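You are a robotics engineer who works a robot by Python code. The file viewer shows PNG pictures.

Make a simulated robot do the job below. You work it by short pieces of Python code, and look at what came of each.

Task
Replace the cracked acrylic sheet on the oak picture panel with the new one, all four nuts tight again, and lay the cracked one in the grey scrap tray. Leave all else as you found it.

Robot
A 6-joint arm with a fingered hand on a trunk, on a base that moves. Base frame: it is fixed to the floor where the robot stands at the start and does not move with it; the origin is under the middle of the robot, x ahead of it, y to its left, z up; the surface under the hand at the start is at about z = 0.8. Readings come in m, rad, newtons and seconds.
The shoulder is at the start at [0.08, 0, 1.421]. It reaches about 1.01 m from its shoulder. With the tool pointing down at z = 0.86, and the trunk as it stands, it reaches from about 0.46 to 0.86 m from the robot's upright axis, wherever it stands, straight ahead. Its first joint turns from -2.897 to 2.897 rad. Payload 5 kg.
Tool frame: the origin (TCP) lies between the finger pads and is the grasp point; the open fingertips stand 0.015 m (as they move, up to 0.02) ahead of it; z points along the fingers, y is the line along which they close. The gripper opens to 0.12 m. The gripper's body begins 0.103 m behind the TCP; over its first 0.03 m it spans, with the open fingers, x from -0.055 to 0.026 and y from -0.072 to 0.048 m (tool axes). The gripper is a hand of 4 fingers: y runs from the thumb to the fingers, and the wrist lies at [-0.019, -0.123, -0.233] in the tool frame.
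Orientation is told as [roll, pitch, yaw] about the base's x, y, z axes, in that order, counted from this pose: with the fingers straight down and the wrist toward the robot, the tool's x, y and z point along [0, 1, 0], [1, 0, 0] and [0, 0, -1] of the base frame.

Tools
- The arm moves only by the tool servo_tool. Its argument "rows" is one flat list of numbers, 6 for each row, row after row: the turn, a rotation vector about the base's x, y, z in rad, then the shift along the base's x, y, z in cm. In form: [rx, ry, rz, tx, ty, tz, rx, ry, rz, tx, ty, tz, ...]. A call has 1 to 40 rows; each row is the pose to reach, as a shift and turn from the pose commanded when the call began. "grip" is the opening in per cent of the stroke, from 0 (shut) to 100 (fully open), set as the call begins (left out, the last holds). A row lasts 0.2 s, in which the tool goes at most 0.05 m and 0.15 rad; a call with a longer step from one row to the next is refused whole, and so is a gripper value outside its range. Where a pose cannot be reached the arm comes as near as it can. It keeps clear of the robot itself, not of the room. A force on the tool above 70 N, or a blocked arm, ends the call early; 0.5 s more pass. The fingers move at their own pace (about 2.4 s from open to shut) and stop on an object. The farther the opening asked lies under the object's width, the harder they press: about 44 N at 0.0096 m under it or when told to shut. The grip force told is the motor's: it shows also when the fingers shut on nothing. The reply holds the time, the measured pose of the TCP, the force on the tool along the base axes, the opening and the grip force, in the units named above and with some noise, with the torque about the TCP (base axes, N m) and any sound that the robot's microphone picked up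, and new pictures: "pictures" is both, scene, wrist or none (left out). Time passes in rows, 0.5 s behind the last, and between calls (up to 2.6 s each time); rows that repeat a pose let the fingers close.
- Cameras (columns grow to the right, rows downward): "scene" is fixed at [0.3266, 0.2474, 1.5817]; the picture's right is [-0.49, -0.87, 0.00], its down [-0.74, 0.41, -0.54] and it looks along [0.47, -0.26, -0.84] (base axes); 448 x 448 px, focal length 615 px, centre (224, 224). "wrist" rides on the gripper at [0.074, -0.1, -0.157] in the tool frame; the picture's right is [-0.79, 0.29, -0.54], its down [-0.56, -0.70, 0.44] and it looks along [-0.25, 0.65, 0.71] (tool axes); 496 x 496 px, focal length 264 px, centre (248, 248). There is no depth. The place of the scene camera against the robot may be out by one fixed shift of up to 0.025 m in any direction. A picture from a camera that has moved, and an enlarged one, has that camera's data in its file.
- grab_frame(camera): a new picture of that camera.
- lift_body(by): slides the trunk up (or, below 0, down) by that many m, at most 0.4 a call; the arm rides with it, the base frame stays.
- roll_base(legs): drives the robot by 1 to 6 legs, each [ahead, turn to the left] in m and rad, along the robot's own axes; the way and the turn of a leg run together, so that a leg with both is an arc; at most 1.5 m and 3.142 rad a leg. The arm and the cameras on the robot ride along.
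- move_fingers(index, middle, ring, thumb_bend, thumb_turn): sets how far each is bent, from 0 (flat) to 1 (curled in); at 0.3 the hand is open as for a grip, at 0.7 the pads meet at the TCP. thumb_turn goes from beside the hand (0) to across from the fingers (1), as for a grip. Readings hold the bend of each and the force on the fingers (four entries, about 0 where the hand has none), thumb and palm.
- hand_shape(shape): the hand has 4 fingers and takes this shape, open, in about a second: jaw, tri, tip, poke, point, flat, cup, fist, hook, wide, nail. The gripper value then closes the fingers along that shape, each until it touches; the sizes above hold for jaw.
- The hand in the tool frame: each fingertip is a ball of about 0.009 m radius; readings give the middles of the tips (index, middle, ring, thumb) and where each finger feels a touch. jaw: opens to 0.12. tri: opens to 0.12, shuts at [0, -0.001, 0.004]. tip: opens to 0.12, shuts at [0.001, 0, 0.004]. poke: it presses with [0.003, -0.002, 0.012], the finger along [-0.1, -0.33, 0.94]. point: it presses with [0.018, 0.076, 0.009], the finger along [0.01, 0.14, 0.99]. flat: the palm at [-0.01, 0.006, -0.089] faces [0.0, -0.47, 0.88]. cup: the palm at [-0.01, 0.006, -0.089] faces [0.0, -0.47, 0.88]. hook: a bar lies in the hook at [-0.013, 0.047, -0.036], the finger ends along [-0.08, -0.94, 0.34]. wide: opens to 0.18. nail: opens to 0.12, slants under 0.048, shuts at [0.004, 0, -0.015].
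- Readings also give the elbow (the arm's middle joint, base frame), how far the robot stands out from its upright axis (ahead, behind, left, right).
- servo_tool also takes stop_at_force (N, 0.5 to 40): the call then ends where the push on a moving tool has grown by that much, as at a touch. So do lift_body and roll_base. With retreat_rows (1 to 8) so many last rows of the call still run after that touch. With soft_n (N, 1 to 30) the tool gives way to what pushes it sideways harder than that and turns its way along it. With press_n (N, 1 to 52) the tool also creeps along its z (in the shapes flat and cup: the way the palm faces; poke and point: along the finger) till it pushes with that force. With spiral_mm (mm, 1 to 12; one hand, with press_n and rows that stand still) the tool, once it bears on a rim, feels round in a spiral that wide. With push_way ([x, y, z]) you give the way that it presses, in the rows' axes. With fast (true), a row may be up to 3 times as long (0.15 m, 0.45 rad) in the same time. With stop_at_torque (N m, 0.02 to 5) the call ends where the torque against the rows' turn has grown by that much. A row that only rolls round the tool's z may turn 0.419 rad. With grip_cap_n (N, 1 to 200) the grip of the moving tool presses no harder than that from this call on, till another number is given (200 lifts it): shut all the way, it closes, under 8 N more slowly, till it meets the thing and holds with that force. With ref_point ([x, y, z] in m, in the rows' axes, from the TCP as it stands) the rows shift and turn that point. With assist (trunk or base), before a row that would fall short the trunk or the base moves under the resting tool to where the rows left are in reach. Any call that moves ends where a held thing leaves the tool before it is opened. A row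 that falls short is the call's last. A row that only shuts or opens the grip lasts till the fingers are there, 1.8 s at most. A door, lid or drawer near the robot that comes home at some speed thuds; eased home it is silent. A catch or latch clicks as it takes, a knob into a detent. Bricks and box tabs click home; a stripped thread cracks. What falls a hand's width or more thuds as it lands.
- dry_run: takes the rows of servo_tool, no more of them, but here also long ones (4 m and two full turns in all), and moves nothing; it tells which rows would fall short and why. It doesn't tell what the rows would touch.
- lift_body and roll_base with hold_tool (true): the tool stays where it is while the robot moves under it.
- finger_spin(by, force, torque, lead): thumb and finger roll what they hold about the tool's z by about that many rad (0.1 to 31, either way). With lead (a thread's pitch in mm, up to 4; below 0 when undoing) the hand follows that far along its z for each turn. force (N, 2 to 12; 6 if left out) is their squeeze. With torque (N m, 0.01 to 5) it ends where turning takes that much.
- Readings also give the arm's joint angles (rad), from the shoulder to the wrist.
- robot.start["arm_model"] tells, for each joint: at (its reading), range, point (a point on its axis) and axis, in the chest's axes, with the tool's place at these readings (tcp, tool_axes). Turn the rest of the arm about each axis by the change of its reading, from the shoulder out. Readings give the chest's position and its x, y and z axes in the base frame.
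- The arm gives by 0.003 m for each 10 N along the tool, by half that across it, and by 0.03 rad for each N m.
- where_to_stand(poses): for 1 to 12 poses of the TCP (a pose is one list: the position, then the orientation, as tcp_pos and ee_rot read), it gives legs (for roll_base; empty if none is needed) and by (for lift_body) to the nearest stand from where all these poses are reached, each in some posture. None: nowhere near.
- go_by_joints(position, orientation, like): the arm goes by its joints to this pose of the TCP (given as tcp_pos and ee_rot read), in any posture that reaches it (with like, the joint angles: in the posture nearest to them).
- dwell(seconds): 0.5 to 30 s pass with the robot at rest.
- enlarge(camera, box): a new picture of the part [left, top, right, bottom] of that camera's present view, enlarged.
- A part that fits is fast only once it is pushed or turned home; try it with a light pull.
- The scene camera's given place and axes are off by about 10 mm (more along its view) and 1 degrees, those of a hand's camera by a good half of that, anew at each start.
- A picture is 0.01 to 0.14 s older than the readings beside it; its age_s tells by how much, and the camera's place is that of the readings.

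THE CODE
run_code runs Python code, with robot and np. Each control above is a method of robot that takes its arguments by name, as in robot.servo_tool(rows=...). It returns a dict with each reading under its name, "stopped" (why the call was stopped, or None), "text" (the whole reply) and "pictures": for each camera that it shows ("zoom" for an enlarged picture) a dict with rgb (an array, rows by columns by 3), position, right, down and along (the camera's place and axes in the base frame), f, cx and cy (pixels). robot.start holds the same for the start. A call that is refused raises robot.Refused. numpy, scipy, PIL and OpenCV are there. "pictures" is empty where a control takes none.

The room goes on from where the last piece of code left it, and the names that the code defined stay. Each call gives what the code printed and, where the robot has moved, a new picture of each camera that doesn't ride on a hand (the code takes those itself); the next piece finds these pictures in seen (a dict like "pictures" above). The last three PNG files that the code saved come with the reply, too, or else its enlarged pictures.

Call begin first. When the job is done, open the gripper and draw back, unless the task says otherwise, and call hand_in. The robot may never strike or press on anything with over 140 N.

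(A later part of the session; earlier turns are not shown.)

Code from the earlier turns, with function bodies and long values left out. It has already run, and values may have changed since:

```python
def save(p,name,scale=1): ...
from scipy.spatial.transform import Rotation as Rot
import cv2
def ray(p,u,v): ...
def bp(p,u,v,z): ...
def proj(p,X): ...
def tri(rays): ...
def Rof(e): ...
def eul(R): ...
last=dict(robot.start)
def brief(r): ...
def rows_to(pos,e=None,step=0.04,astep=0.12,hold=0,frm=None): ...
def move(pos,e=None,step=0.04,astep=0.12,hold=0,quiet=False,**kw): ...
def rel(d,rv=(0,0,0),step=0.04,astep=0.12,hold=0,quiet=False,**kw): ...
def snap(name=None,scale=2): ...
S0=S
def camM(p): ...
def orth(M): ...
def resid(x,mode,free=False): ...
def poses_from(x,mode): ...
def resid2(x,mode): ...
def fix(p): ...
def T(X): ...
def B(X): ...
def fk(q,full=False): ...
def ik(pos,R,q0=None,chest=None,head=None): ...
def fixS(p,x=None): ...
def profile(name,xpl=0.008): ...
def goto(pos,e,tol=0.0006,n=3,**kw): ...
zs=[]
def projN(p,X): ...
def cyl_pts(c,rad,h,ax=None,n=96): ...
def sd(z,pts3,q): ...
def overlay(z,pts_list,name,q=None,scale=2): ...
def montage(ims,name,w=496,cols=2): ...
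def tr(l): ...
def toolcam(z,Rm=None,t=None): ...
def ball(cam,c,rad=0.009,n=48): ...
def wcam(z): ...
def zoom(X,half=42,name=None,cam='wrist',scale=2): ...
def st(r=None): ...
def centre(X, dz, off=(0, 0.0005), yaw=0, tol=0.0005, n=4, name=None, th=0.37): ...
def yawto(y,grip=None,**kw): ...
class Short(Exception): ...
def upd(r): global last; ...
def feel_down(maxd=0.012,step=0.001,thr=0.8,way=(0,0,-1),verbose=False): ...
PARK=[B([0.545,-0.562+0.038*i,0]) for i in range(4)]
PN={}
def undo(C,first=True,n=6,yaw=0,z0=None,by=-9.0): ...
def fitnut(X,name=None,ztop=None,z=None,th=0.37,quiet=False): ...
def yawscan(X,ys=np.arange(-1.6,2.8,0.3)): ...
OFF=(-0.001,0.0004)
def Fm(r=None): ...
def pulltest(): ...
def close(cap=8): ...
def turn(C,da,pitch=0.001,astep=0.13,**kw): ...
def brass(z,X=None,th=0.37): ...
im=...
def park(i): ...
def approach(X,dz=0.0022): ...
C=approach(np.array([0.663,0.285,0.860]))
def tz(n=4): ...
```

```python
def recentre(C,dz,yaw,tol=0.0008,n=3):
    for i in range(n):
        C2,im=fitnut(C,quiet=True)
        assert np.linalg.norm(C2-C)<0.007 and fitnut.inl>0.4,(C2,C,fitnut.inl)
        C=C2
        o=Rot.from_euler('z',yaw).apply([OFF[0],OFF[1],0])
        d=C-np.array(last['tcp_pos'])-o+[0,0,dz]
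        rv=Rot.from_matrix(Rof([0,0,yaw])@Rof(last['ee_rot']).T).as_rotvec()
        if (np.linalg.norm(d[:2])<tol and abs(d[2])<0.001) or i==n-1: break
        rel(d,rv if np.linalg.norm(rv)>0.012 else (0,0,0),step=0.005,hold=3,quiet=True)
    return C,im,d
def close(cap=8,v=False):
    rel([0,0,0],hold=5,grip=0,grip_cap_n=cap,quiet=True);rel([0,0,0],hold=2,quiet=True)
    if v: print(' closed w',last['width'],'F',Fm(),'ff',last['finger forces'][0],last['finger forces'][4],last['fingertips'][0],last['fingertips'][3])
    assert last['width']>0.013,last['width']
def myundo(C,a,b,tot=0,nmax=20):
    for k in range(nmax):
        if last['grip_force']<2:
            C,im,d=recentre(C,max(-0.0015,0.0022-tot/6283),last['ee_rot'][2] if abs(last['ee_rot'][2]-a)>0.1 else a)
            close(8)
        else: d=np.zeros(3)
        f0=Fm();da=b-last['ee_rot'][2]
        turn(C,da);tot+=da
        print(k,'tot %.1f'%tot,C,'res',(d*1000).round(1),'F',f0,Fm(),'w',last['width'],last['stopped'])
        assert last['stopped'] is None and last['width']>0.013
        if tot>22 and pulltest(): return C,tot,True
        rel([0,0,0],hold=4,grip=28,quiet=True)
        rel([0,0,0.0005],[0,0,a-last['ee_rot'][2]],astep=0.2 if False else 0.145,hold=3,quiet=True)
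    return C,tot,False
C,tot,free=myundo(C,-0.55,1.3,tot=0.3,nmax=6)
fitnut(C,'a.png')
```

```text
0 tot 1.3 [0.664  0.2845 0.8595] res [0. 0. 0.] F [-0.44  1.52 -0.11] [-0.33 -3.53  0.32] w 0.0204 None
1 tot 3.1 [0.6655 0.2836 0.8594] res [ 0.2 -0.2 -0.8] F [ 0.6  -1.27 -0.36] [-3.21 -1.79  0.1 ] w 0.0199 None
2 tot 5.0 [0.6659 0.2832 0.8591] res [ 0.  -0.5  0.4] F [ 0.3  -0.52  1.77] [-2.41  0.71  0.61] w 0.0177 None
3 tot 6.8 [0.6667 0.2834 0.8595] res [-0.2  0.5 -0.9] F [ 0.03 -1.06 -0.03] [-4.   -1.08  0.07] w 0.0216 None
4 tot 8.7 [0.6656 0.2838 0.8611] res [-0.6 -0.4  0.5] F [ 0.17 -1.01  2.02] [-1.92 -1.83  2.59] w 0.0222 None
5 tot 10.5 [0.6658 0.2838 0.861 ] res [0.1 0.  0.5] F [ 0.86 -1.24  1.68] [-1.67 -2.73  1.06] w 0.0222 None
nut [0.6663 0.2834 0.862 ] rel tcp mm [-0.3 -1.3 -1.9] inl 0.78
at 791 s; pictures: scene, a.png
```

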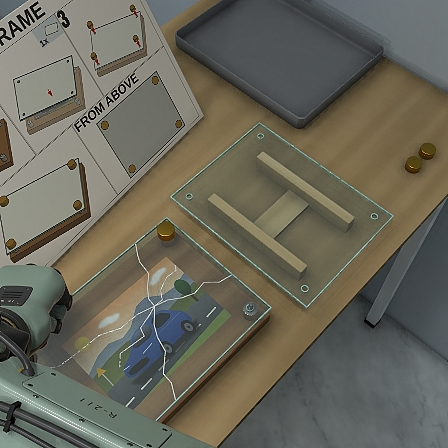

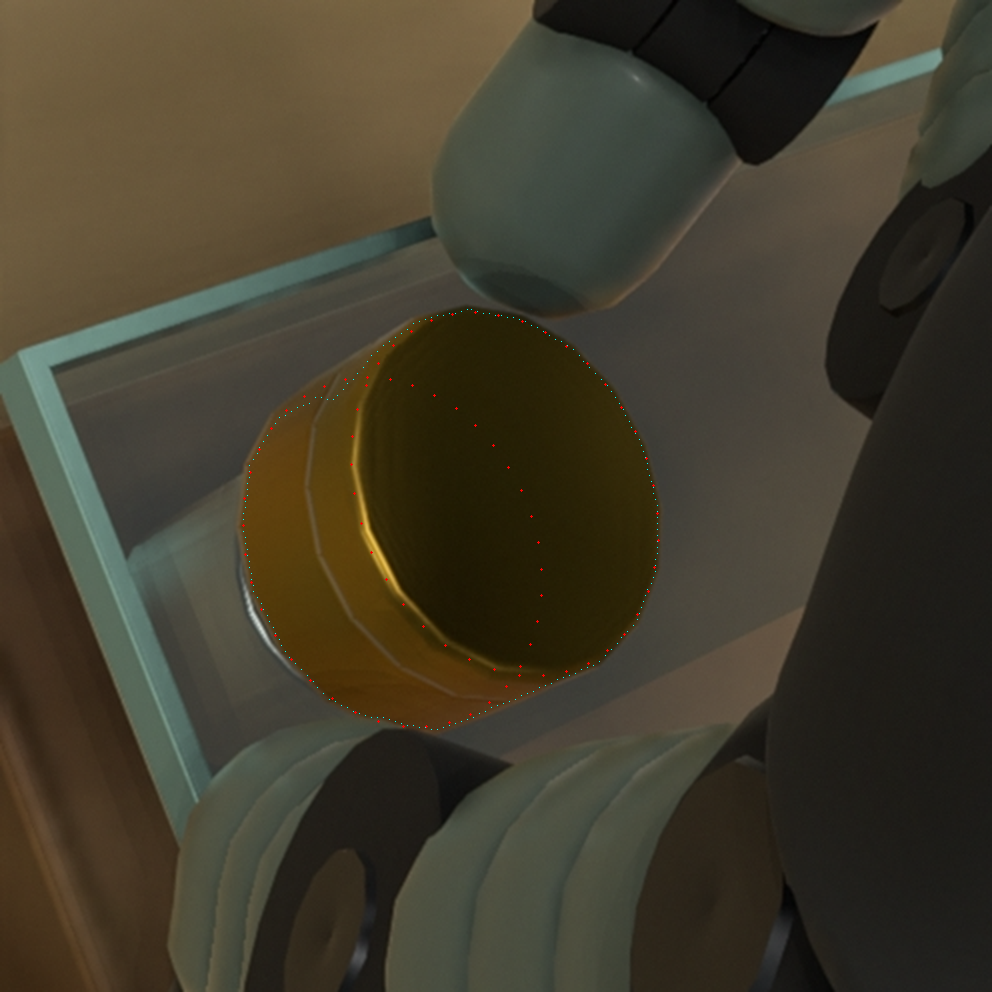

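```python
COMP=np.array([-0.0008,-0.0005,0.0])
def turn(C,da,pitch=0.001,astep=0.13,comp=(0,0,0),**kw):
    ref=[float(C[0]-last['tcp_pos'][0]),float(C[1]-last['tcp_pos'][1]),0.0]
    return rel(np.array(comp)+[0,0,pitch*da/(2*np.pi)],[0,0,da],astep=astep,hold=3,quiet=True,ref_point=ref,**kw)
def myundo(C,a,b,tot=0,nmax=20):
    global COMP
    for k in range(nmax):
        if last['grip_force']<2:
            C,im,d=recentre(C,max(-0.0015,0.0022-tot/6283),last['ee_rot'][2] if abs(last['ee_rot'][2]-a)>0.1 else a)
            close(8)
        else: d=np.zeros(3)
        f0=Fm();da=b-last['ee_rot'][2]
        turn(C,da,comp=COMP);tot+=da
        COMP[:2]=np.clip(COMP[:2]+0.00012*Fm()[:2],-0.002,0.002)
        print(k,'tot %.1f'%tot,C,'res',(d*1000).round(1),'F',f0,Fm(),'w',last['width'],last['stopped'])
        assert last['stopped'] is None and last['width']>0.013
        if tot>22 and pulltest(): return C,tot,True
        rel([0,0,0],hold=4,grip=28,quiet=True)
        rel(np.array([0,0,0.0005])-COMP,[0,0,a-last['ee_rot'][2]],astep=0.145,hold=3,quiet=True)
    return C,tot,False
C,tot,free=myundo(C,-0.55,1.3,tot=tot,nmax=14)
print(free,COMP);fitnut(np.array(last['tcp_pos']),'a.png')
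```

```text
0 tot 12.4 [0.6658 0.284  0.8614] res [ 0.3 -0.3  0.2] F [ 2.2  -0.86  2.67] [ 1.1  -1.27  0.95] w 0.0212 None
1 tot 14.2 [0.6658 0.2854 0.8607] res [-0.4 -0.3  0.6] F [ 1.7  -0.5   1.32] [ 0.41 -2.15  0.64] w 0.0216 None
2 tot 16.1 [0.6662 0.283  0.8609] res [ 0.3 -0.2 -0.3] F [ 1.2  -1.11 -0.11] [ 0.56 -0.59  0.61] w 0.0189 None
3 tot 17.9 [0.6663 0.2838 0.862 ] res [ 0.5 -0.2  0.1] F [ 0.41 -1.28  1.87] [ 4.61  0.43 -0.08] w 0.016 None
Traceback (most recent call last):
  File "code38", line 22, in <module>
    C,tot,free=myundo(C,-0.55,1.3,tot=tot,nmax=14)
               ~~~~~~^^^^^^^^^^^^^^^^^^^^^^^^^^^^^
  File "code38", line 10, in myundo
    C,im,d=recentre(C,max(-0.0015,0.0022-tot/6283),last['ee_rot'][2] if abs(last['ee_rot'][2]-a)>0.1 else a)
           ~~~~~~~~^^^^^^^^^^^^^^^^^^^^^^^^^^^^^^^^^^^^^^^^^^^^^^^^^^^^^^^^^^^^^^^^^^^^^^^^^^^^^^^^^^^^^^^^^
  File "code37", line 5, in recentre
    assert np.linalg.norm(C2-C)<0.007 and fitnut.inl>0.4,(C2,C,fitnut.inl)
           ^^^^^^^^^^^^^^^^^^^^^^^^^^^^^^^^^^^^^^^^^^^^^
AssertionError: (array([0.6545, 0.288 , 0.8626]), array([0.6663, 0.2838, 0.862 ]), np.float64(0.5190311418685121))
at 846 s; pictures: scene, 497_zoom.png, 499_zoom.png, 505_zoom.png
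```

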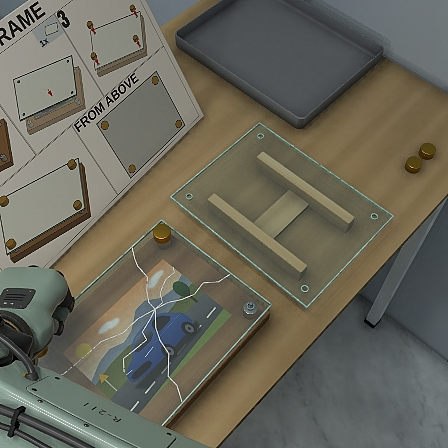

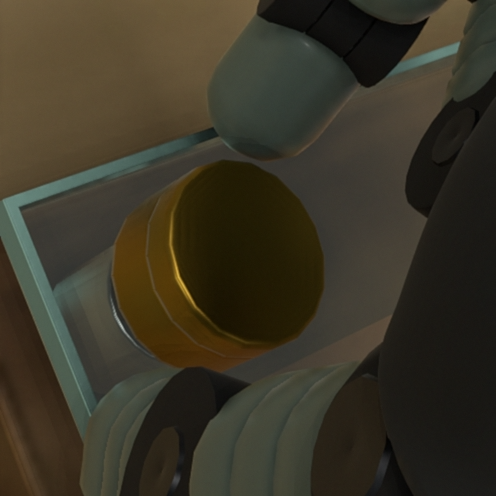

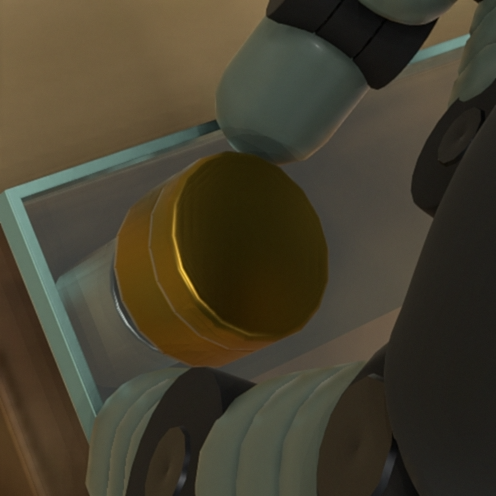

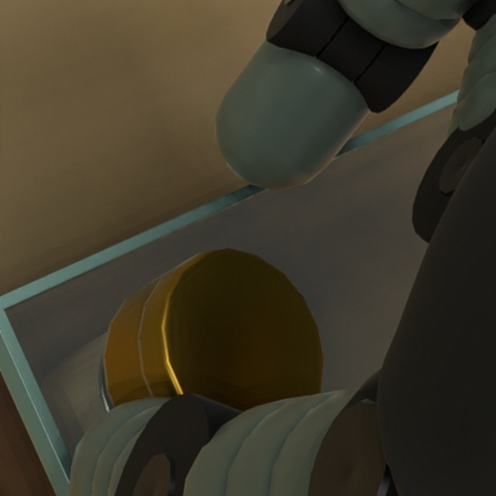

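```python
print(last['text']);print(COMP)
for z in zs[-5:]: print(z['tcp'],z['e'])
C,im=fitnut(np.array([0.6545,0.288,0.8626]),'a.png')
```

```text
t: 845.8
tcp_pos: [0.6631, 0.2849, 0.8634]
ee_rot: [0.008, -0.006, -0.551]
ft_force: [-4.7, 1.5, 0.0]
mean force: [-5.16, 1.75, 0.0]
wrist_torque: [0.03, 0.03, 0.03]
width: 0.0348
grip_force: 0.1
shape: tip
bend: [0.58, 0.93, 0.95, 0.59, 1.0]
finger forces: [0.1, 0.0, 0.0, 0.0, 6.1, 0.0]
fingertips: [[0.0007, 0.0269, 0.0053], [-0.0124, -0.0047, -0.0562], [-0.0331, -0.0083, -0.0659], [0.0021, -0.0278, 0.0038]]
touch: [-, -, -, [0.0003, -0.0211, 0.004]]
joint angles: [-0.614, 0.51, 0.0, 1.073, -0.607, -1.335, 1.241]
elbow: [0.2716, 0.1359, 1.1268]
joints allow a turn about the tool's z of: [0.524, -2.269]
trunk travel left (down, up): [-0.745, 0.095]
robot x, y, heading: [-0.0015, 0.0027, -0.001]
stands out: [0.72, 0.296, 0.427, 0.338]
chest position: [-0.0018, -0.0007, 1.4658]
chest axes: [[1.0, 0.0004, 0.0005], [-0.0004, 1.0, -0.0005], [-0.0005, 0.0005, 1.0]]
[ 0.     -0.0009  0.    ]
[0.6672, 0.2836, 0.8612] [0.003, -0.001, -0.553]
[0.6665, 0.2823, 0.8611] [0.003, -0.001, -0.553]
[0.6666, 0.2839, 0.8619] [0.006, -0.003, -0.547]
[0.6664, 0.2831, 0.8615] [0.005, -0.003, -0.546]
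[0.6631, 0.2849, 0.8634] [0.008, -0.006, -0.551]
nut [0.6545 0.2879 0.8625] rel tcp mm [-8.6  3.  -0.9] inl 0.51
at 846 s; pictures: a.png
```

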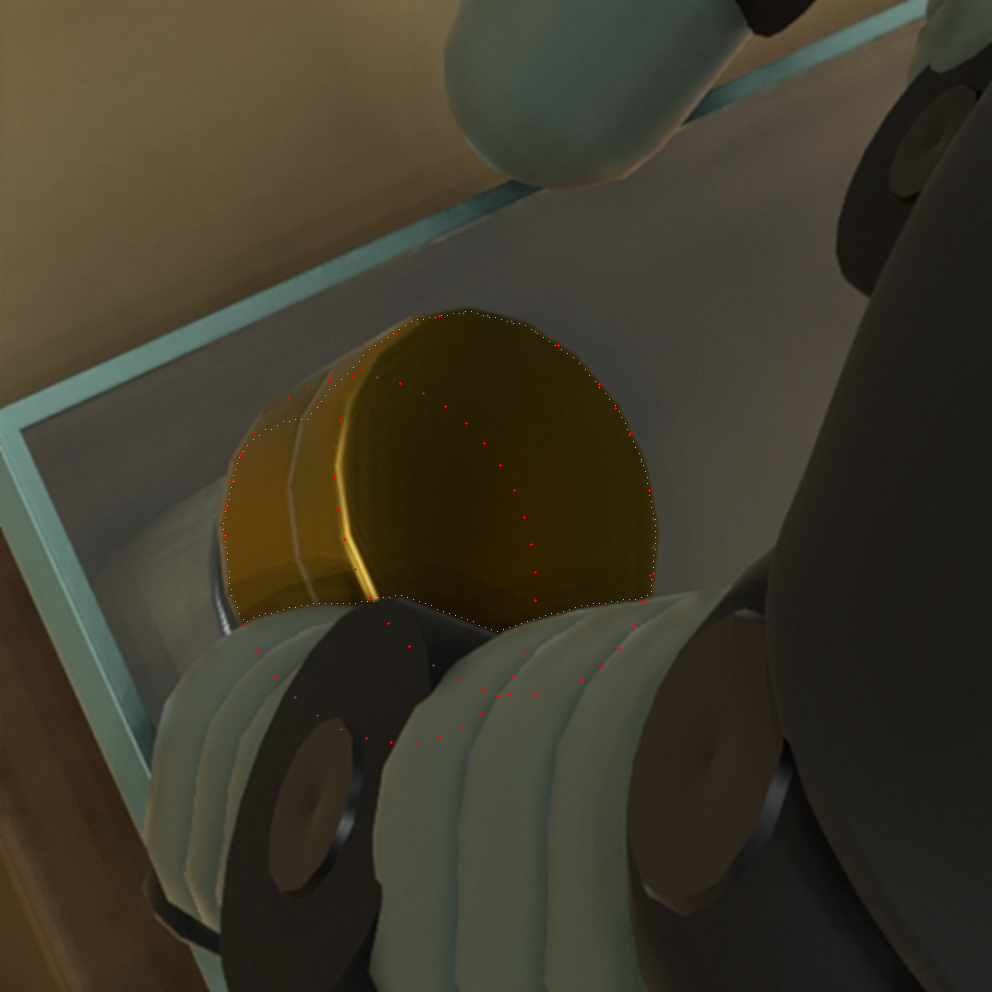

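```python
rel([-0.009,0.003,0],step=0.004,hold=3,quiet=True);st()
OFF=(-0.0008,0.0)
def toolrel(C):
    return (Rof(last['ee_rot']).T@(C-np.array(last['tcp_pos']))*1000).round(1)
def stroke(C,da,parts=3,log=None,**kw):
    done=0
    for j in range(parts):
        f=Fm();c=np.r_[np.clip(0.0003*f[:2],-0.001,0.001),0]
        if f[2]>1.2: c[2]=0.0003
        turn(C,da/parts,comp=c,**kw);done+=da/parts
        C2,_=fitnut(C,quiet=True);tr_=toolrel(C2)
        if log is not None: log.append((Fm().round(1).tolist(),tr_.tolist(),last['wrist_torque'][2]))
        if fitnut.inl>0.35 and np.linalg.norm(C2-C)<0.008: C=C2
        if last['stopped'] or abs(tr_[0])>2.5 or np.linalg.norm(Fm()[:2])>3.5: break
    return C,done
def swing(C,a):
    rel([0,0,0],hold=4,grip=29,quiet=True)
    C,im,d=recentre(C,last['tcp_pos'][2]-C[2]+0.0005,last['ee_rot'][2],tol=0.0018,n=2)
    rel([0,0,0],[0,0,a-last['ee_rot'][2]],astep=0.145,hold=3,quiet=True)
    return C
def myundo(C,a,b,tot=0,nmax=20,cap=7):
    for k in range(nmax):
        C,im,d=recentre(C,max(-0.0015,0.0022-tot/6283),last['ee_rot'][2] if abs(last['ee_rot'][2]-a)>0.1 else a)
        close(cap);log=[]
        C,done=stroke(C,b-last['ee_rot'][2],log=log);tot+=done
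        print(k,'tot %.1f'%tot,C,log,last['stopped'])
        assert last['stopped'] is None and last['width']>0.013
        if tot>22 and pulltest(): return C,tot,True
        C=swing(C,a)
    return C,tot,False
C,_=fitnut(C)
C,tot,free=myundo(C,-0.55,1.3,tot=17.9,nmax=10)
print(free);fitnut(np.array(last['tcp_pos']),'a.png')
```

```text
t 847.5 tcp [0.658, 0.2846, 0.862] [0.003, -0.005, -0.553] F [-0.38, 1.09, 0.2] T [0.0, -0.01, 0.04] w 0.035 g 0.1 ff [0.1, 0.1, 0.0, 0.1, 0.1, 0.0] tips [0.0007, 0.0269, 0.0053] [-0.0013, -0.025, 0.0032] stopped None
nut [0.6562 0.2865 0.8623] rel tcp mm [-1.8  1.9  0.3] inl 0.63
0 tot 19.8 [0.6559 0.2856 0.8624] [([-1.4, 0.9, 0.3], [0.0, -1.9, -0.2], 0.0), ([-0.9, 1.1, -0.1], [-0.7, -1.9, 0.3], -0.03), ([-0.2, -0.3, 0.4], [-1.9, -1.6, -0.3], 0.0)] None
1 tot 21.6 [0.6559 0.285  0.863 ] [([-0.4, -0.2, 0.4], [-1.0, -0.8, -0.2], -0.02), ([-0.9, -0.7, -0.2], [-1.0, -1.7, -0.6], -0.04), ([0.5, 0.7, 0.2], [-1.3, -1.2, -0.7], 0.0)] None
2 tot 23.4 [0.6567 0.2861 0.8621] [([2.1, -1.7, 0.3], [-0.6, -0.3, -0.1], -0.05), ([-0.3, -0.1, 0.4], [-0.1, -1.2, -0.5], -0.03), ([-0.1, -0.2, -0.6], [-0.6, -1.4, -0.3], 0.01)] None
 pull: holds [-0.09 -0.29 -1.7 ] 0.0012
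3 tot 25.3 [0.6561 0.284  0.8645] [([-1.4, -2.5, 0.7], [-1.6, -0.7, -0.6], -0.01), ([-0.9, -1.4, 0.2], [-0.8, -1.1, -0.7], -0.02), ([-0.3, -1.3, 0.6], [-1.2, -1.2, -1.2], -0.04)] None
 pull: holds [ 1.37 -1.25 -1.48] 0.0
4 tot 27.1 [0.6555 0.2862 0.8622] [([-0.6, 0.1, 0.5], [-0.9, 0.8, -0.8], -0.02), ([-0.8, -0.2, 0.3], [-0.5, 0.7, -1.2], 0.0), ([-0.5, 1.1, 0.3], [-0.5, 1.0, -1.5], -0.01)] None
 pull: holds [-1.55  1.12 -1.61] -0.0005
5 tot 29.0 [0.6554 0.286  0.864 ] [([-0.2, -0.3, 0.4], [-1.1, -0.2, -1.3], 0.0), ([-0.5, -0.5, 0.3], [-0.5, -1.1, -1.8], 0.01), ([0.8, -1.1, -0.2], [-0.7, -1.4, -2.3], -0.03)] None
 pull: free [-0.19  0.14 -0.72] 0.0053
True
nut [0.6554 0.2867 0.869 ] rel tcp mm [ 0.1 -1.1  2. ] inl 0.56
at 945 s; pictures: scene, a.png
```

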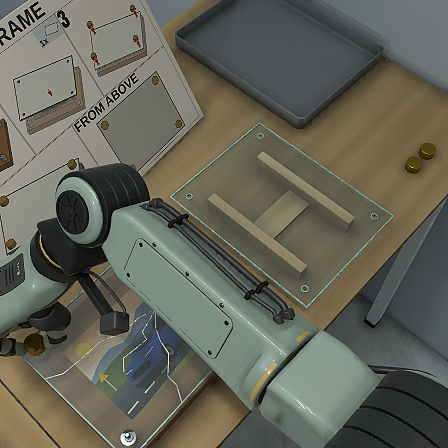

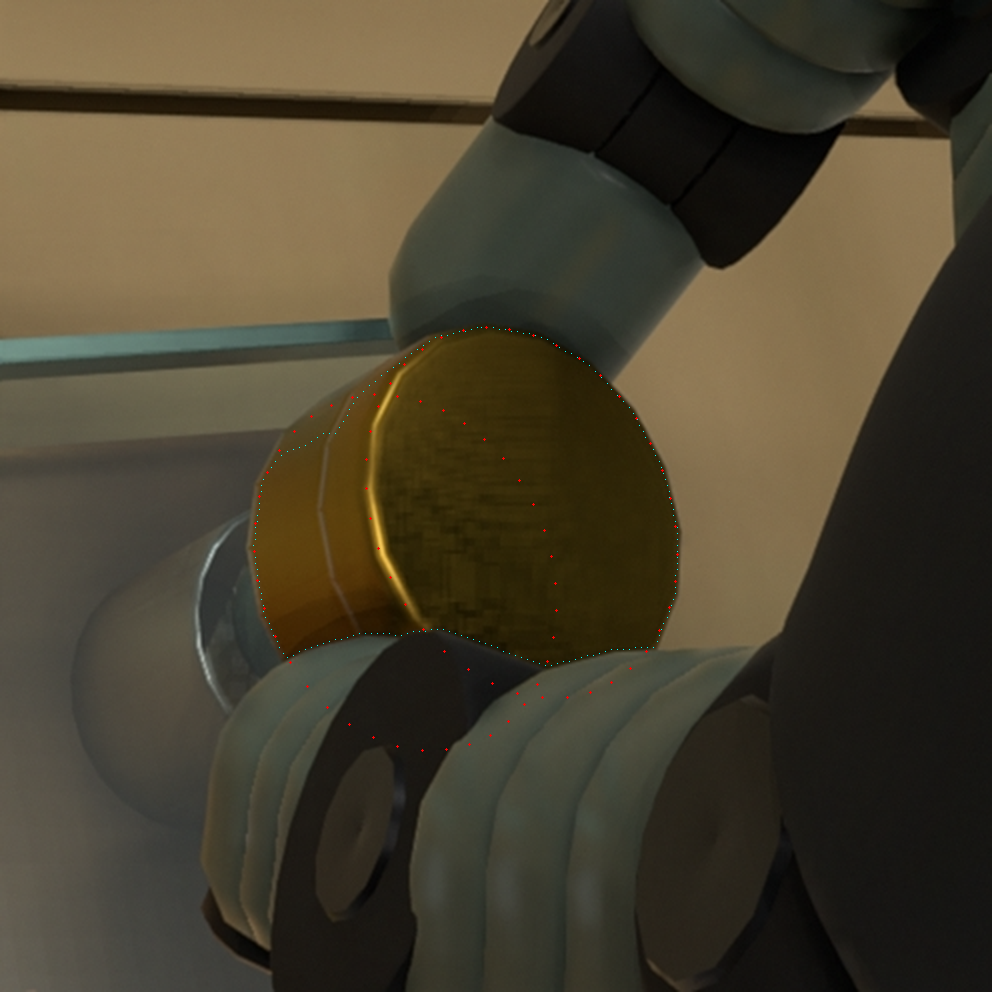

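```python
park(2)
move([0.68,0.0,0.93],[0,0,0],quiet=True)
g=bp(fixS(S0),162,231,0.859);print(g)
C=approach(np.array([g[0],g[1],0.860]))
yawscan(C)
```

```text
nut [0.6558 0.2861 0.897 ] rel tcp mm [-0.6 -0.6  1.9] inl 0.61
{'t': 954.3, 'stopped': None, 'tcp_pos': [0.6655, -0.2999, 0.8739], 'ee_rot': [0.003, -0.002, 0.002], 'ft_force': [0.8, 0.1, -0.5], 'wrist_torque': [-0.02, 0.02, 0.01], 'width': 0.0193, 'grip_force': 6.7}
{'t': 956.2, 'stopped': None, 'tcp_pos': [0.666, -0.3012, 0.8212], 'ee_rot': [-0.004, 0.001, -0.001], 'ft_force': [-0.1, 0.1, -0.8], 'wrist_torque': [-0.03, -0.01, -0.01], 'width': 0.0193, 'grip_force': 6.7}
touch [0.665, -0.3001, 0.816] [-0.22  0.5   2.04]
nut [ 0.6621 -0.3022  0.815 ] rel tcp mm [ -3.2  -1.  -20.3] inl 0.7
[0.7274 0.0798 0.859 ]
{'t': 971.4, 'stopped': None, 'tcp_pos': [0.7255, 0.0772, 0.8937], 'ee_rot': [0.002, -0.007, 0.004], 'ft_force': [-0.8, -0.7, -0.2], 'wrist_torque': [0.05, -0.01, -0.01], 'width': 0.037, 'grip_force': 0.1}
nut [0.7264 0.0777 0.8616] rel tcp mm [  0.9   0.5 -32.1] inl 0.73
nut [0.7268 0.0792 0.8599] rel tcp mm [ -1.4  -1.3 -20.4] inl 0.66
nut [0.7267 0.0781 0.8599] rel tcp mm [ -0.9  -0.1 -20.1] inl 0.69
t 973.5 tcp [0.7276, 0.0782, 0.88] [0.001, 0.002, -0.002] F [-0.04, 0.04, 0.01] T [0.0, -0.01, 0.01] w 0.037 g 0.1 ff [0.1, 0.1, 0.0, 0.0, 0.0, 0.0] tips [0.001, 0.0268, 0.0047] [-0.0002, -0.0292, 0.0043] stopped None
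nut [0.7267 0.0781 0.86  ] rel tcp mm [ -0.9  -0.1 -20. ] inl 0.68
nut [0.7267 0.0791 0.8601] rel tcp mm [-1.4  0.5 -5.5] inl 0.77
nut [0.7254 0.0787 0.8613] rel tcp mm [-0.5 -0.1 -7.6] inl 0.76
t 975.7 tcp [0.7259, 0.0788, 0.8689] [0.001, 0.002, -0.002] F [-0.45, -0.38, 0.16] T [0.0, 0.0, 0.0] w 0.037 g 0.0 ff [0.0, 0.0, 0.1, 0.0, 0.0, 0.0] tips [0.001, 0.0268, 0.0047] [-0.0002, -0.0292, 0.0043] stopped None
nut [0.7254 0.0787 0.8615] rel tcp mm [-0.5 -0.1 -7.4] inl 0.75
nut [0.7276 0.0786 0.8602] rel tcp mm [-0.8 -0.1 -2.2] inl 0.83
t 976.8 tcp [0.7284, 0.0787, 0.8624] [0.001, 0.002, -0.002] F [-0.2, -0.41, 0.06] T [0.0, -0.04, 0.04] w 0.037 g 0.0 ff [0.0, 0.1, 0.0, 0.0, 0.0, 0.0] tips [0.001, 0.0268, 0.0047] [-0.0002, -0.0292, 0.0043] stopped None
0.0 [-0.11  0.38  1.29 -0.08 -1.02  0.13] 0.0
0.3 [-0.04  0.4   1.25  0.18 -1.03 -0.3 ] 0.0
0.6 [ 0.01  0.46  1.16  0.4  -1.1  -0.7 ] 0.0
0.9 [ 0.05  0.55  1.    0.55 -1.2  -1.06] 0.0
1.2 [ 0.07  0.69  0.75  0.64 -1.29 -1.41] 0.0
1.5 [ 0.07  0.96  0.21  0.69 -1.24 -1.82] 0.0033
1.8 [ 0.05  0.98  0.21  0.62 -1.34 -2.03] 0.0226
2.1 [ 0.02  0.99  0.21  0.53 -1.42 -2.25] 0.0393
2.4 [-0.02  1.01  0.21  0.42 -1.5  -2.47] 0.0525
2.7 [-0.06  1.02  0.21  0.29 -1.56 -2.69] 0.0615
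-0.3 [-0.18  0.39  1.27 -0.32 -1.09  0.55] 0.0
-0.6 [-0.24  0.44  1.19 -0.5  -1.21  0.92] 0.0
-0.9 [-0.29  0.53  1.04 -0.61 -1.34  1.26] 0.0
-1.2 [-0.31  0.65  0.82 -0.65 -1.46  1.58] 0.0
-1.5 [-0.31  0.88  0.37 -0.63 -1.46  1.95] 0.0
-1.8 [-0.3   0.97  0.21 -0.54 -1.48  2.22] 0.0182
at 977 s; pictures: scene, b.png, a.png
```

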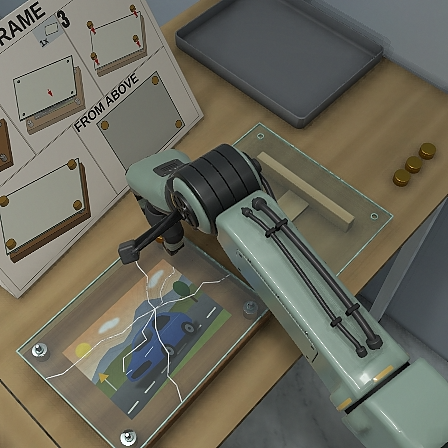

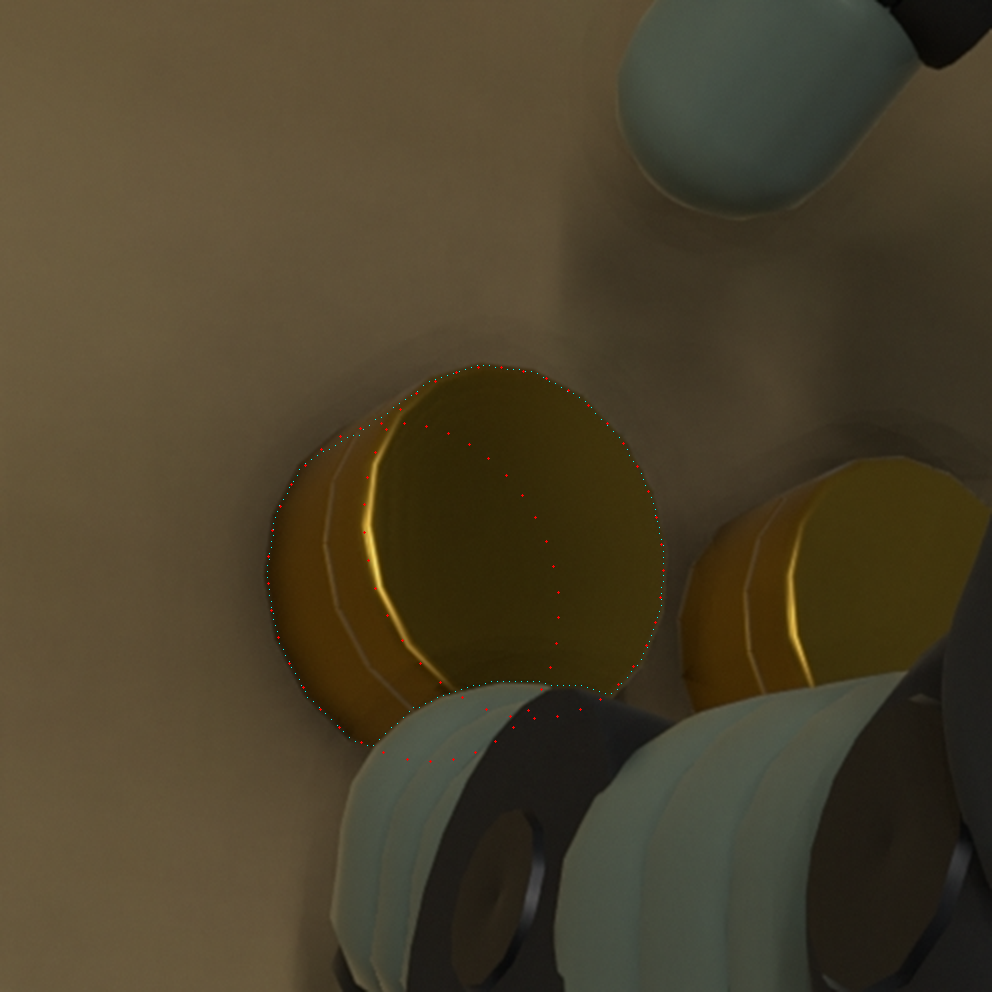

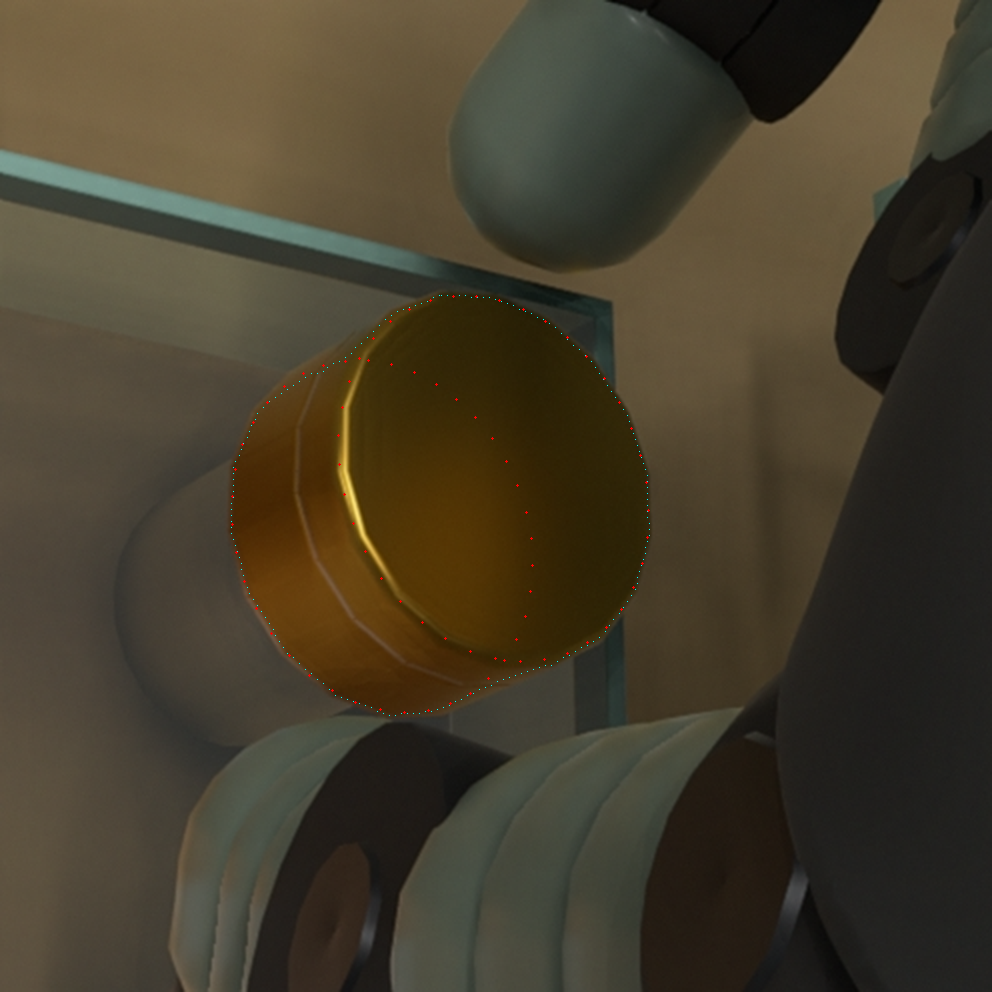

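```python
def myundo(C,a,b,tot=0,nmax=20,cap=7):
    for k in range(nmax):
        C,im,d=recentre(C,max(0.0003,0.0022-tot/6283),last['ee_rot'][2] if abs(last['ee_rot'][2]-a)>0.1 else a)
        close(cap);log=[]
        C,done=stroke(C,b-last['ee_rot'][2],log=log);tot+=done
        print(k,'tot %.1f'%tot,C,log[-1],last['stopped'])
        assert last['stopped'] is None and last['width']>0.013
        if tot>22 and pulltest(): return C,tot,True
        C=swing(C,a)
    return C,tot,False
C,tot,free=myundo(C,-0.9,0.95,tot=0,nmax=20)
print(free);fitnut(np.array(last['tcp_pos']),'a.png')
```

```text
0 tot 1.0 [0.7279 0.0775 0.8606] ([-1.6, 0.4, 0.4], [-1.6, -1.5, 2.6], -0.01) None
1 tot 2.8 [0.7277 0.0778 0.8606] ([0.6, -1.1, 0.3], [-2.5, -2.2, 3.0], -0.03) None
{'t': 1012.0, 'stopped': 'stopped in row 6: the held thing left the tool; the commanded pose is now the measured one', 'tcp_pos': [0.7287, 0.0768, 0.8614], 'ee_rot': [-0.008, -0.001, -0.441], 'ft_force': [0.2, -4.4, 1.1], 'wrist_torque': [0.0, 0.0, -0.03], 'width': 0.0185, 'grip_force': 7.3}
Traceback (most recent call last):
  File "code42", line 12, in <module>
    C,tot,free=myundo(C,-0.9,0.95,tot=0,nmax=20)
               ~~~~~~^^^^^^^^^^^^^^^^^^^^^^^^^^^
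  File "code42", line 6, in myundo
    C,done=stroke(C,b-last['ee_rot'][2],log=log);tot+=done
           ~~~~~~^^^^^^^^^^^^^^^^^^^^^^^^^^^^^^^
  File "code40", line 13, in stroke
    if log is not None: log.append((Fm().round(1).tolist(),tr_.tolist(),last['wrist_torque'][2]))
                                    ~~^^
  File "code33", line 3, in Fm
    def Fm(r=None): return np.array((last if r is None else r)['mean force'])
                                    ~~~~~~~~~~~~~~~~~~~~~~~~~~^^^^^^^^^^^^^^
KeyError: 'mean force'
at 1012 s; pictures: scene, 683_zoom.png, 685_zoom.png, 689_zoom.png
```

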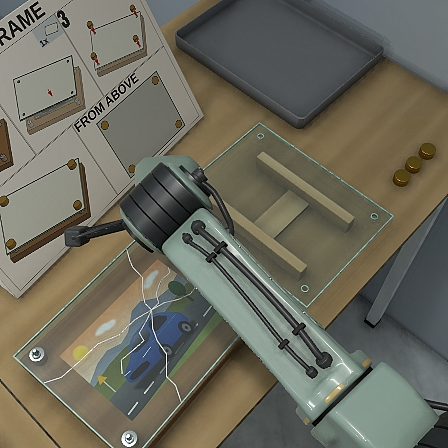

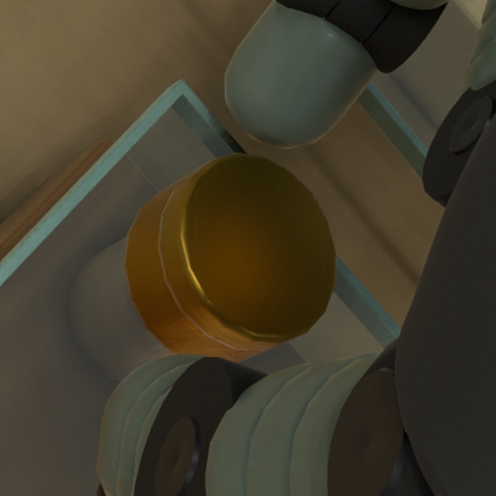

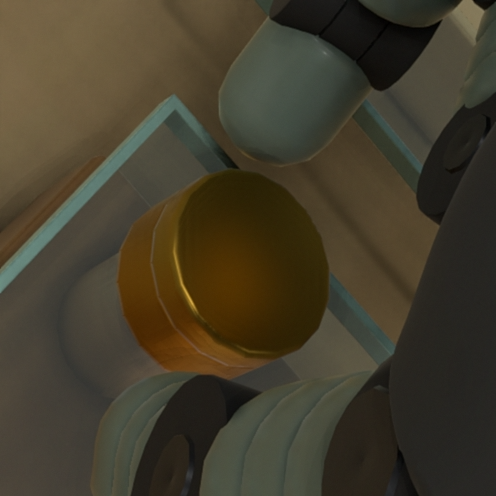

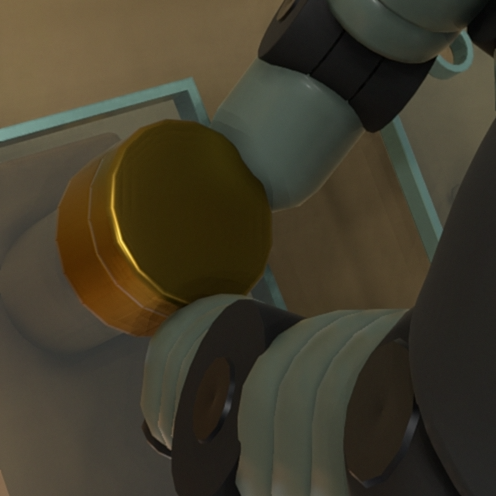

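```python
def Fm(r=None):
    r=last if r is None else r
    return np.array(r.get('mean force',r['ft_force']))
rel([0,0,0],hold=5,grip=33,quiet=True);st()
C,_=fitnut(C+[0.003,0.008,0],'b.png')
OFF=(-0.0008,-0.0009)
C,im,d=recentre(C,0.003,last['ee_rot'][2],n=4);print(C,d);st()
def myundo(C,a,b,tot=0,nmax=20,cap=7):
    for k in range(nmax):
        C,im,d=recentre(C,max(0.0,0.0014-tot/6283),last['ee_rot'][2] if abs(last['ee_rot'][2]-a)>0.1 else a)
        close(cap);log=[]
        C,done=stroke(C,b-last['ee_rot'][2],log=log);tot+=done
        print(k,'tot %.1f'%tot,C,log,last['stopped'])
        if last['stopped']: return C,tot,False
        if tot>22 and pulltest(): return C,tot,True
        C=swing(C,a)
    return C,tot,False
C,tot,free=myundo(C,-0.9,0.95,tot=3.2,nmax=18)
print(free);fitnut(np.array(last['tcp_pos']),'a.png')
```

```text
t 1014.8 tcp [0.7287, 0.0767, 0.8613] [-0.004, 0.001, -0.437] F [0.0, -0.85, 0.14] T [0.03, -0.01, -0.02] w 0.0407 g 0.0 ff [0.0, 0.1, 0.0, 0.0, 0.1, 0.0] tips [-0.0004, 0.0286, 0.0056] [0.0008, -0.0302, 0.0044] stopped None
nut [0.7312 0.088  0.8609] rel tcp mm [ 2.5 11.3 -0.4] inl 0.84
[0.7316 0.0868 0.8607] [-0.0004 -0.     -0.0001]
t 1017.0 tcp [0.7331, 0.0873, 0.8638] [-0.004, 0.001, -0.437] F [0.73, -0.13, -0.19] T [-0.02, 0.0, 0.03] w 0.0407 g 0.0 ff [0.0, 0.1, 0.1, 0.0, 0.0, 0.1] tips [-0.0004, 0.0286, 0.0056] [0.0008, -0.0302, 0.0044] stopped None
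0 tot 4.6 [0.731  0.0849 0.86  ] [([-1.0, 0.8, 0.5], [-1.3, -1.4, 1.6], -0.03), ([-0.7, 0.2, 0.3], [-2.3, -1.3, 2.0], -0.03), ([-1.4, 1.7, -1.2], [-3.9, -0.6, 2.6], -0.02)] None
{'t': 1039.2, 'stopped': 'stopped in row 7: the held thing left the tool; the commanded pose is now the measured one', 'tcp_pos': [0.735, 0.0851, 0.8604], 'ee_rot': [-0.01, -0.006, -0.302], 'ft_force': [0.3, -2.6, 0.8], 'wrist_torque': [-0.06, -0.06, -0.07], 'width': 0.0216, 'grip_force': 6.8}
1 tot 5.2 [0.7361 0.0941 0.8601] [([-1.0, -4.8, 1.5], [8.9, -1.6, 0.2], -0.07)] stopped in row 7: the held thing left the tool; the commanded pose is now the measured one
False
nut [0.7361 0.0941 0.8601] rel tcp mm [ 1.1  9.  -0.3] inl 0.68
at 1039 s; pictures: scene, b.png, a.png
```

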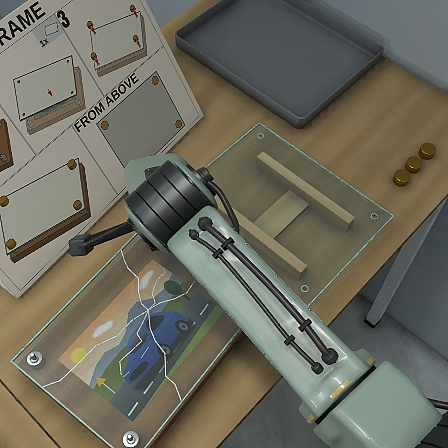

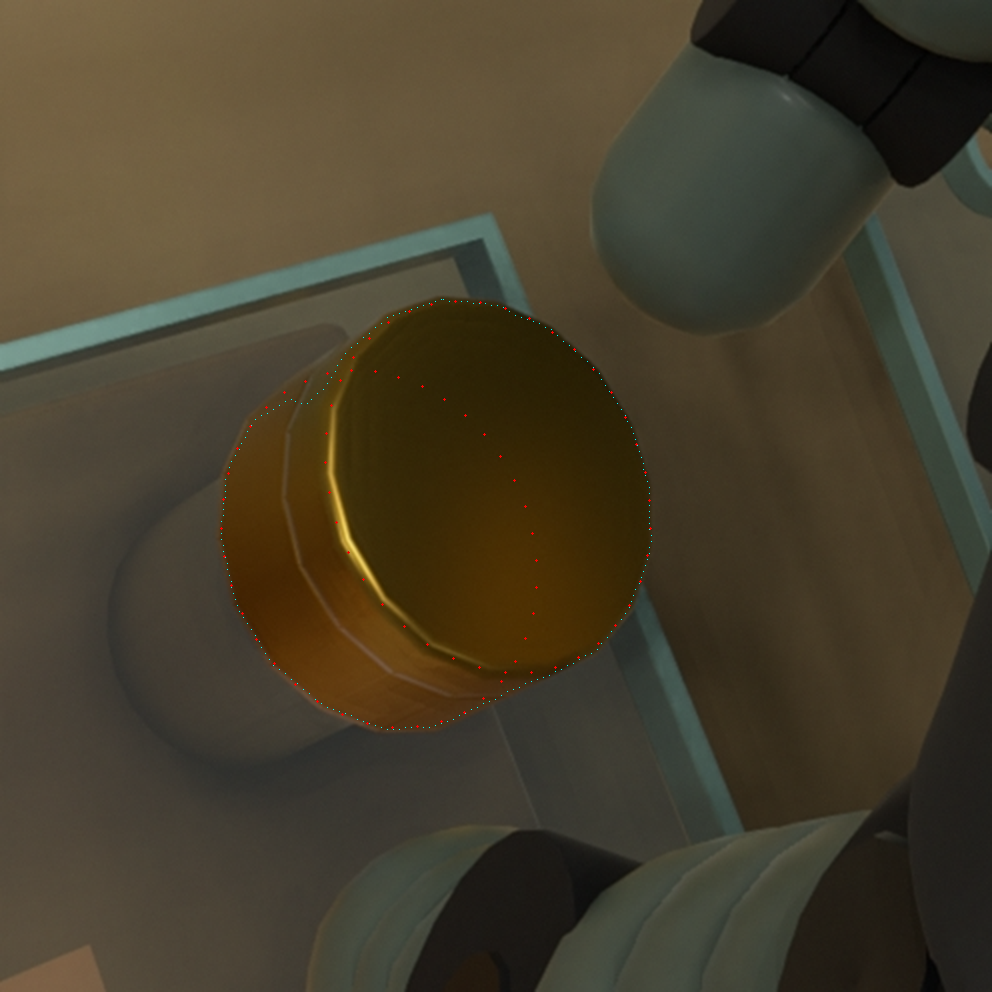

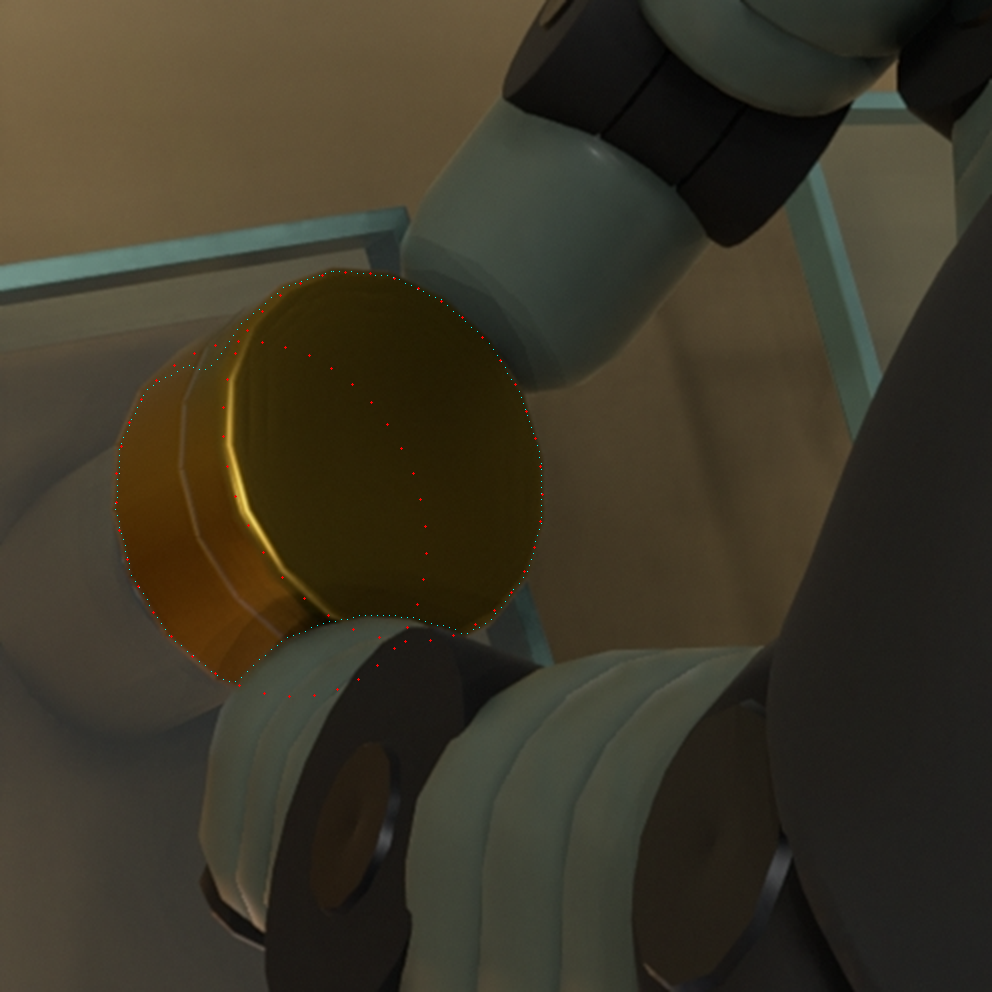

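```python
rel([0,0,0.003],hold=5,grip=33,quiet=True);st()
OFF=(-0.0008,0.0002)
C,im,d=recentre(C,0.004,last['ee_rot'][2],n=4);print(C,d);st()
def stroke(C,da,parts=3,log=None,dz=None,**kw):
    done=0;tr_=None
    for j in range(parts):
        f=Fm();c=np.r_[np.clip(0.0003*f[:2],-0.001,0.001),0]
        if j==0: c[2]=0.0005
        elif dz is not None: c[2]=np.clip(0.5*(dz-tr_[2]/1000),-0.0005,0.001)
        if f[2]>1.2: c[2]=max(c[2],0.0005)
        if f[2]<-1.5: c[2]=min(c[2],-0.0003)
        turn(C,da/parts,comp=c,**kw);done+=da/parts
        C2,_=fitnut(C,quiet=True);tr_=toolrel(C2)
        if log is not None: log.append((Fm().round(1).tolist(),tr_.tolist(),last['wrist_torque'][2]))
        if fitnut.inl>0.35 and np.linalg.norm(C2-C)<0.012: C=C2
        if last['stopped'] or abs(tr_[0])>2.8 or np.linalg.norm(Fm()[:2])>3.5: break
    return C,done
def swing(C,a):
    rel([0,0,0],hold=4,grip=29,quiet=True)
    C,im,d=recentre(C,max(0.005,last['tcp_pos'][2]-C[2]+0.002),last['ee_rot'][2],tol=0.0018,n=2)
    rel([0,0,0],[0,0,a-last['ee_rot'][2]],astep=0.145,hold=3,quiet=True)
    return C
def myundo(C,a,b,tot=0,nmax=20,cap=7):
    for k in range(nmax):
        dz=max(0.0008,0.003-0.8*tot/6283)
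        C,im,d=recentre(C,dz,last['ee_rot'][2] if abs(last['ee_rot'][2]-a)>0.1 else a)
        close(cap);log=[]
        C,done=stroke(C,b-last['ee_rot'][2],log=log,dz=dz);tot+=done
        print(k,'tot %.1f'%tot,C,log,last['stopped'])
        if last['stopped']: return C,tot,False
        if tot>22 and pulltest(): return C,tot,True
        C=swing(C,a)
    return C,tot,False
C,tot,free=myundo(C,-0.55,0.95,tot=5.0,nmax=20)
print(free);fitnut(np.array(last['tcp_pos']),'a.png')
```

```text
t 1040.5 tcp [0.7331, 0.0857, 0.8634] [-0.01, -0.005, -0.302] F [0.27, -0.23, -0.19] T [-0.02, 0.0, 0.01] w 0.0413 g 0.1 ff [0.0, 0.0, 0.0, 0.0, 0.1, 0.0] tips [0.0008, 0.0285, 0.0046] [-0.0003, -0.0295, 0.0024] stopped None
[0.7343 0.0943 0.8609] [ 0.0001  0.0007 -0.0009]
t 1041.6 tcp [0.7349, 0.0932, 0.8658] [-0.01, -0.005, -0.302] F [0.13, 0.15, 0.05] T [0.01, 0.05, -0.01] w 0.0413 g 0.1 ff [0.0, 0.0, 0.0, 0.1, 0.1, 0.1] tips [0.0008, 0.0285, 0.0046] [-0.0003, -0.0295, 0.0024] stopped None
0 tot 6.3 [0.7356 0.0941 0.8602] [([0.1, -0.5, 0.2], [-1.0, -1.2, 3.2], -0.02), ([-1.6, 1.8, 0.1], [-1.5, -1.4, 3.1], -0.01), ([-1.3, -0.1, 0.4], [-3.3, -0.9, 3.2], -0.04)] None
1 tot 7.8 [0.7345 0.0931 0.8604] [([-0.8, -1.2, 0.1], [-0.0, -0.5, 2.5], -0.04), ([-0.8, -1.7, -0.1], [-0.4, -0.7, 2.8], -0.03), ([0.9, -1.4, -0.0], [-0.5, -0.5, 2.7], -0.06)] None
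2 tot 9.3 [0.7353 0.0939 0.8615] [([-0.0, -1.0, -0.2], [0.2, -1.9, 2.8], -0.03), ([-0.3, -0.7, 0.6], [-0.3, -2.2, 2.7], -0.03), ([0.5, -1.2, 0.3], [-0.3, -2.1, 2.6], 0.0)] None
3 tot 10.8 [0.7344 0.0934 0.8616] [([0.1, -0.3, 0.2], [-0.1, -1.8, 2.6], -0.01), ([1.3, -1.3, 0.3], [-0.2, -2.2, 2.4], -0.01), ([0.8, -0.6, 1.1], [-0.2, -2.3, 2.2], -0.04)] None
4 tot 12.2 [0.7351 0.0934 0.8604] [([-0.6, 0.1, -0.5], [-1.3, -0.7, 2.7], -0.03), ([-1.0, -0.5, 0.0], [-1.7, -0.8, 2.3], -0.03), ([-0.1, -0.8, 0.8], [-2.6, -0.5, 2.4], -0.04)] None
5 tot 13.7 [0.7352 0.092  0.8616] [([-1.3, -0.5, -0.9], [0.0, -0.8, 1.8], 0.0), ([-0.8, -1.0, -0.5], [-0.5, -0.7, 1.7], -0.03), ([-0.2, -1.4, 0.4], [-0.9, -0.6, 1.9], -0.04)] None
6 tot 15.2 [0.7344 0.0936 0.8622] [([0.8, -0.4, 0.0], [-0.6, -1.7, 2.0], -0.02), ([1.2, -0.9, -0.0], [-1.3, -1.9, 2.2], -0.04), ([0.8, -0.0, -0.3], [-1.6, -2.0, 2.3], -0.04)] None
7 tot 16.7 [0.7351 0.0933 0.8625] [([-0.6, -0.4, -0.0], [-0.6, -1.3, 2.0], -0.04), ([-2.4, 1.0, -0.0], [-1.8, -1.7, 1.5], 0.0), ([-0.8, -0.8, 0.6], [-2.8, -1.0, 1.5], -0.01)] None
8 tot 18.2 [0.7338 0.0934 0.862 ] [([-0.9, -0.8, 0.3], [-0.1, -1.2, 1.4], -0.02), ([-0.7, 0.0, 1.2], [0.1, -1.4, 1.1], -0.03), ([0.2, 0.1, 1.0], [-0.3, -1.2, 1.4], -0.02)] None
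9 tot 19.7 [0.7351 0.0933 0.863 ] [([-0.9, 0.7, -0.3], [-0.8, -0.6, 1.0], -0.03), ([-0.1, 1.4, 0.1], [-1.2, -0.1, 1.0], -0.03), ([-0.4, -0.2, 0.6], [-2.1, -0.5, 1.3], -0.03)] None
10 tot 21.2 [0.7342 0.0934 0.8622] [([-0.8, -0.4, 0.2], [0.0, -1.7, 1.0], -0.04), ([-0.7, -0.7, -0.3], [-0.9, -1.7, 1.3], -0.03), ([0.5, -2.0, 0.1], [-1.6, -1.7, 1.2], -0.04)] None
11 tot 22.7 [0.7355 0.0938 0.8627] [([-0.1, 0.3, 0.4], [-0.8, -1.4, 1.7], -0.05), ([-0.7, -0.2, 0.3], [-1.4, -1.8, 1.9], -0.06), ([-0.2, -0.5, 1.0], [-2.1, -1.4, 2.0], 0.01)] None
 pull: holds [-0.14 -0.27 -2.75] 0.0009
12 tot 24.2 [0.7352 0.0934 0.8637] [([-0.2, 0.0, -1.0], [-0.5, -2.1, 1.1], -0.05), ([-0.5, -1.3, -0.9], [-1.0, -2.1, 1.6], -0.05), ([-0.2, -1.2, -0.2], [-1.4, -2.1, 1.5], -0.01)] None
 pull: holds [ 1.18 -1.5  -1.4 ] 0.0
13 tot 25.7 [0.7335 0.0933 0.8628] [([-0.1, -0.6, 0.1], [-1.1, -0.8, 1.7], -0.01), ([0.6, 0.4, 0.0], [-1.2, -0.9, 1.8], -0.05), ([1.4, 1.7, -0.2], [-1.6, -0.4, 2.3], -0.03)] None
 pull: holds [ 0.5   0.82 -2.07] -0.0001
14 tot 27.2 [0.7354 0.0937 0.864 ] [([1.1, 1.3, 0.1], [0.4, -2.2, 0.9], 0.0), ([-0.4, 0.4, -0.0], [-0.3, -2.7, 1.2], 0.0), ([-0.1, -0.3, 0.0], [-0.7, -2.5, 2.0], 0.02)] None
 pull: free [-0.12 -0.2  -0.73] 0.0041
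True
nut [0.7356 0.0936 0.868 ] rel tcp mm [-0.9 -2.5 -2.1] inl 0.58
at 1270 s; pictures: scene, a.png
```

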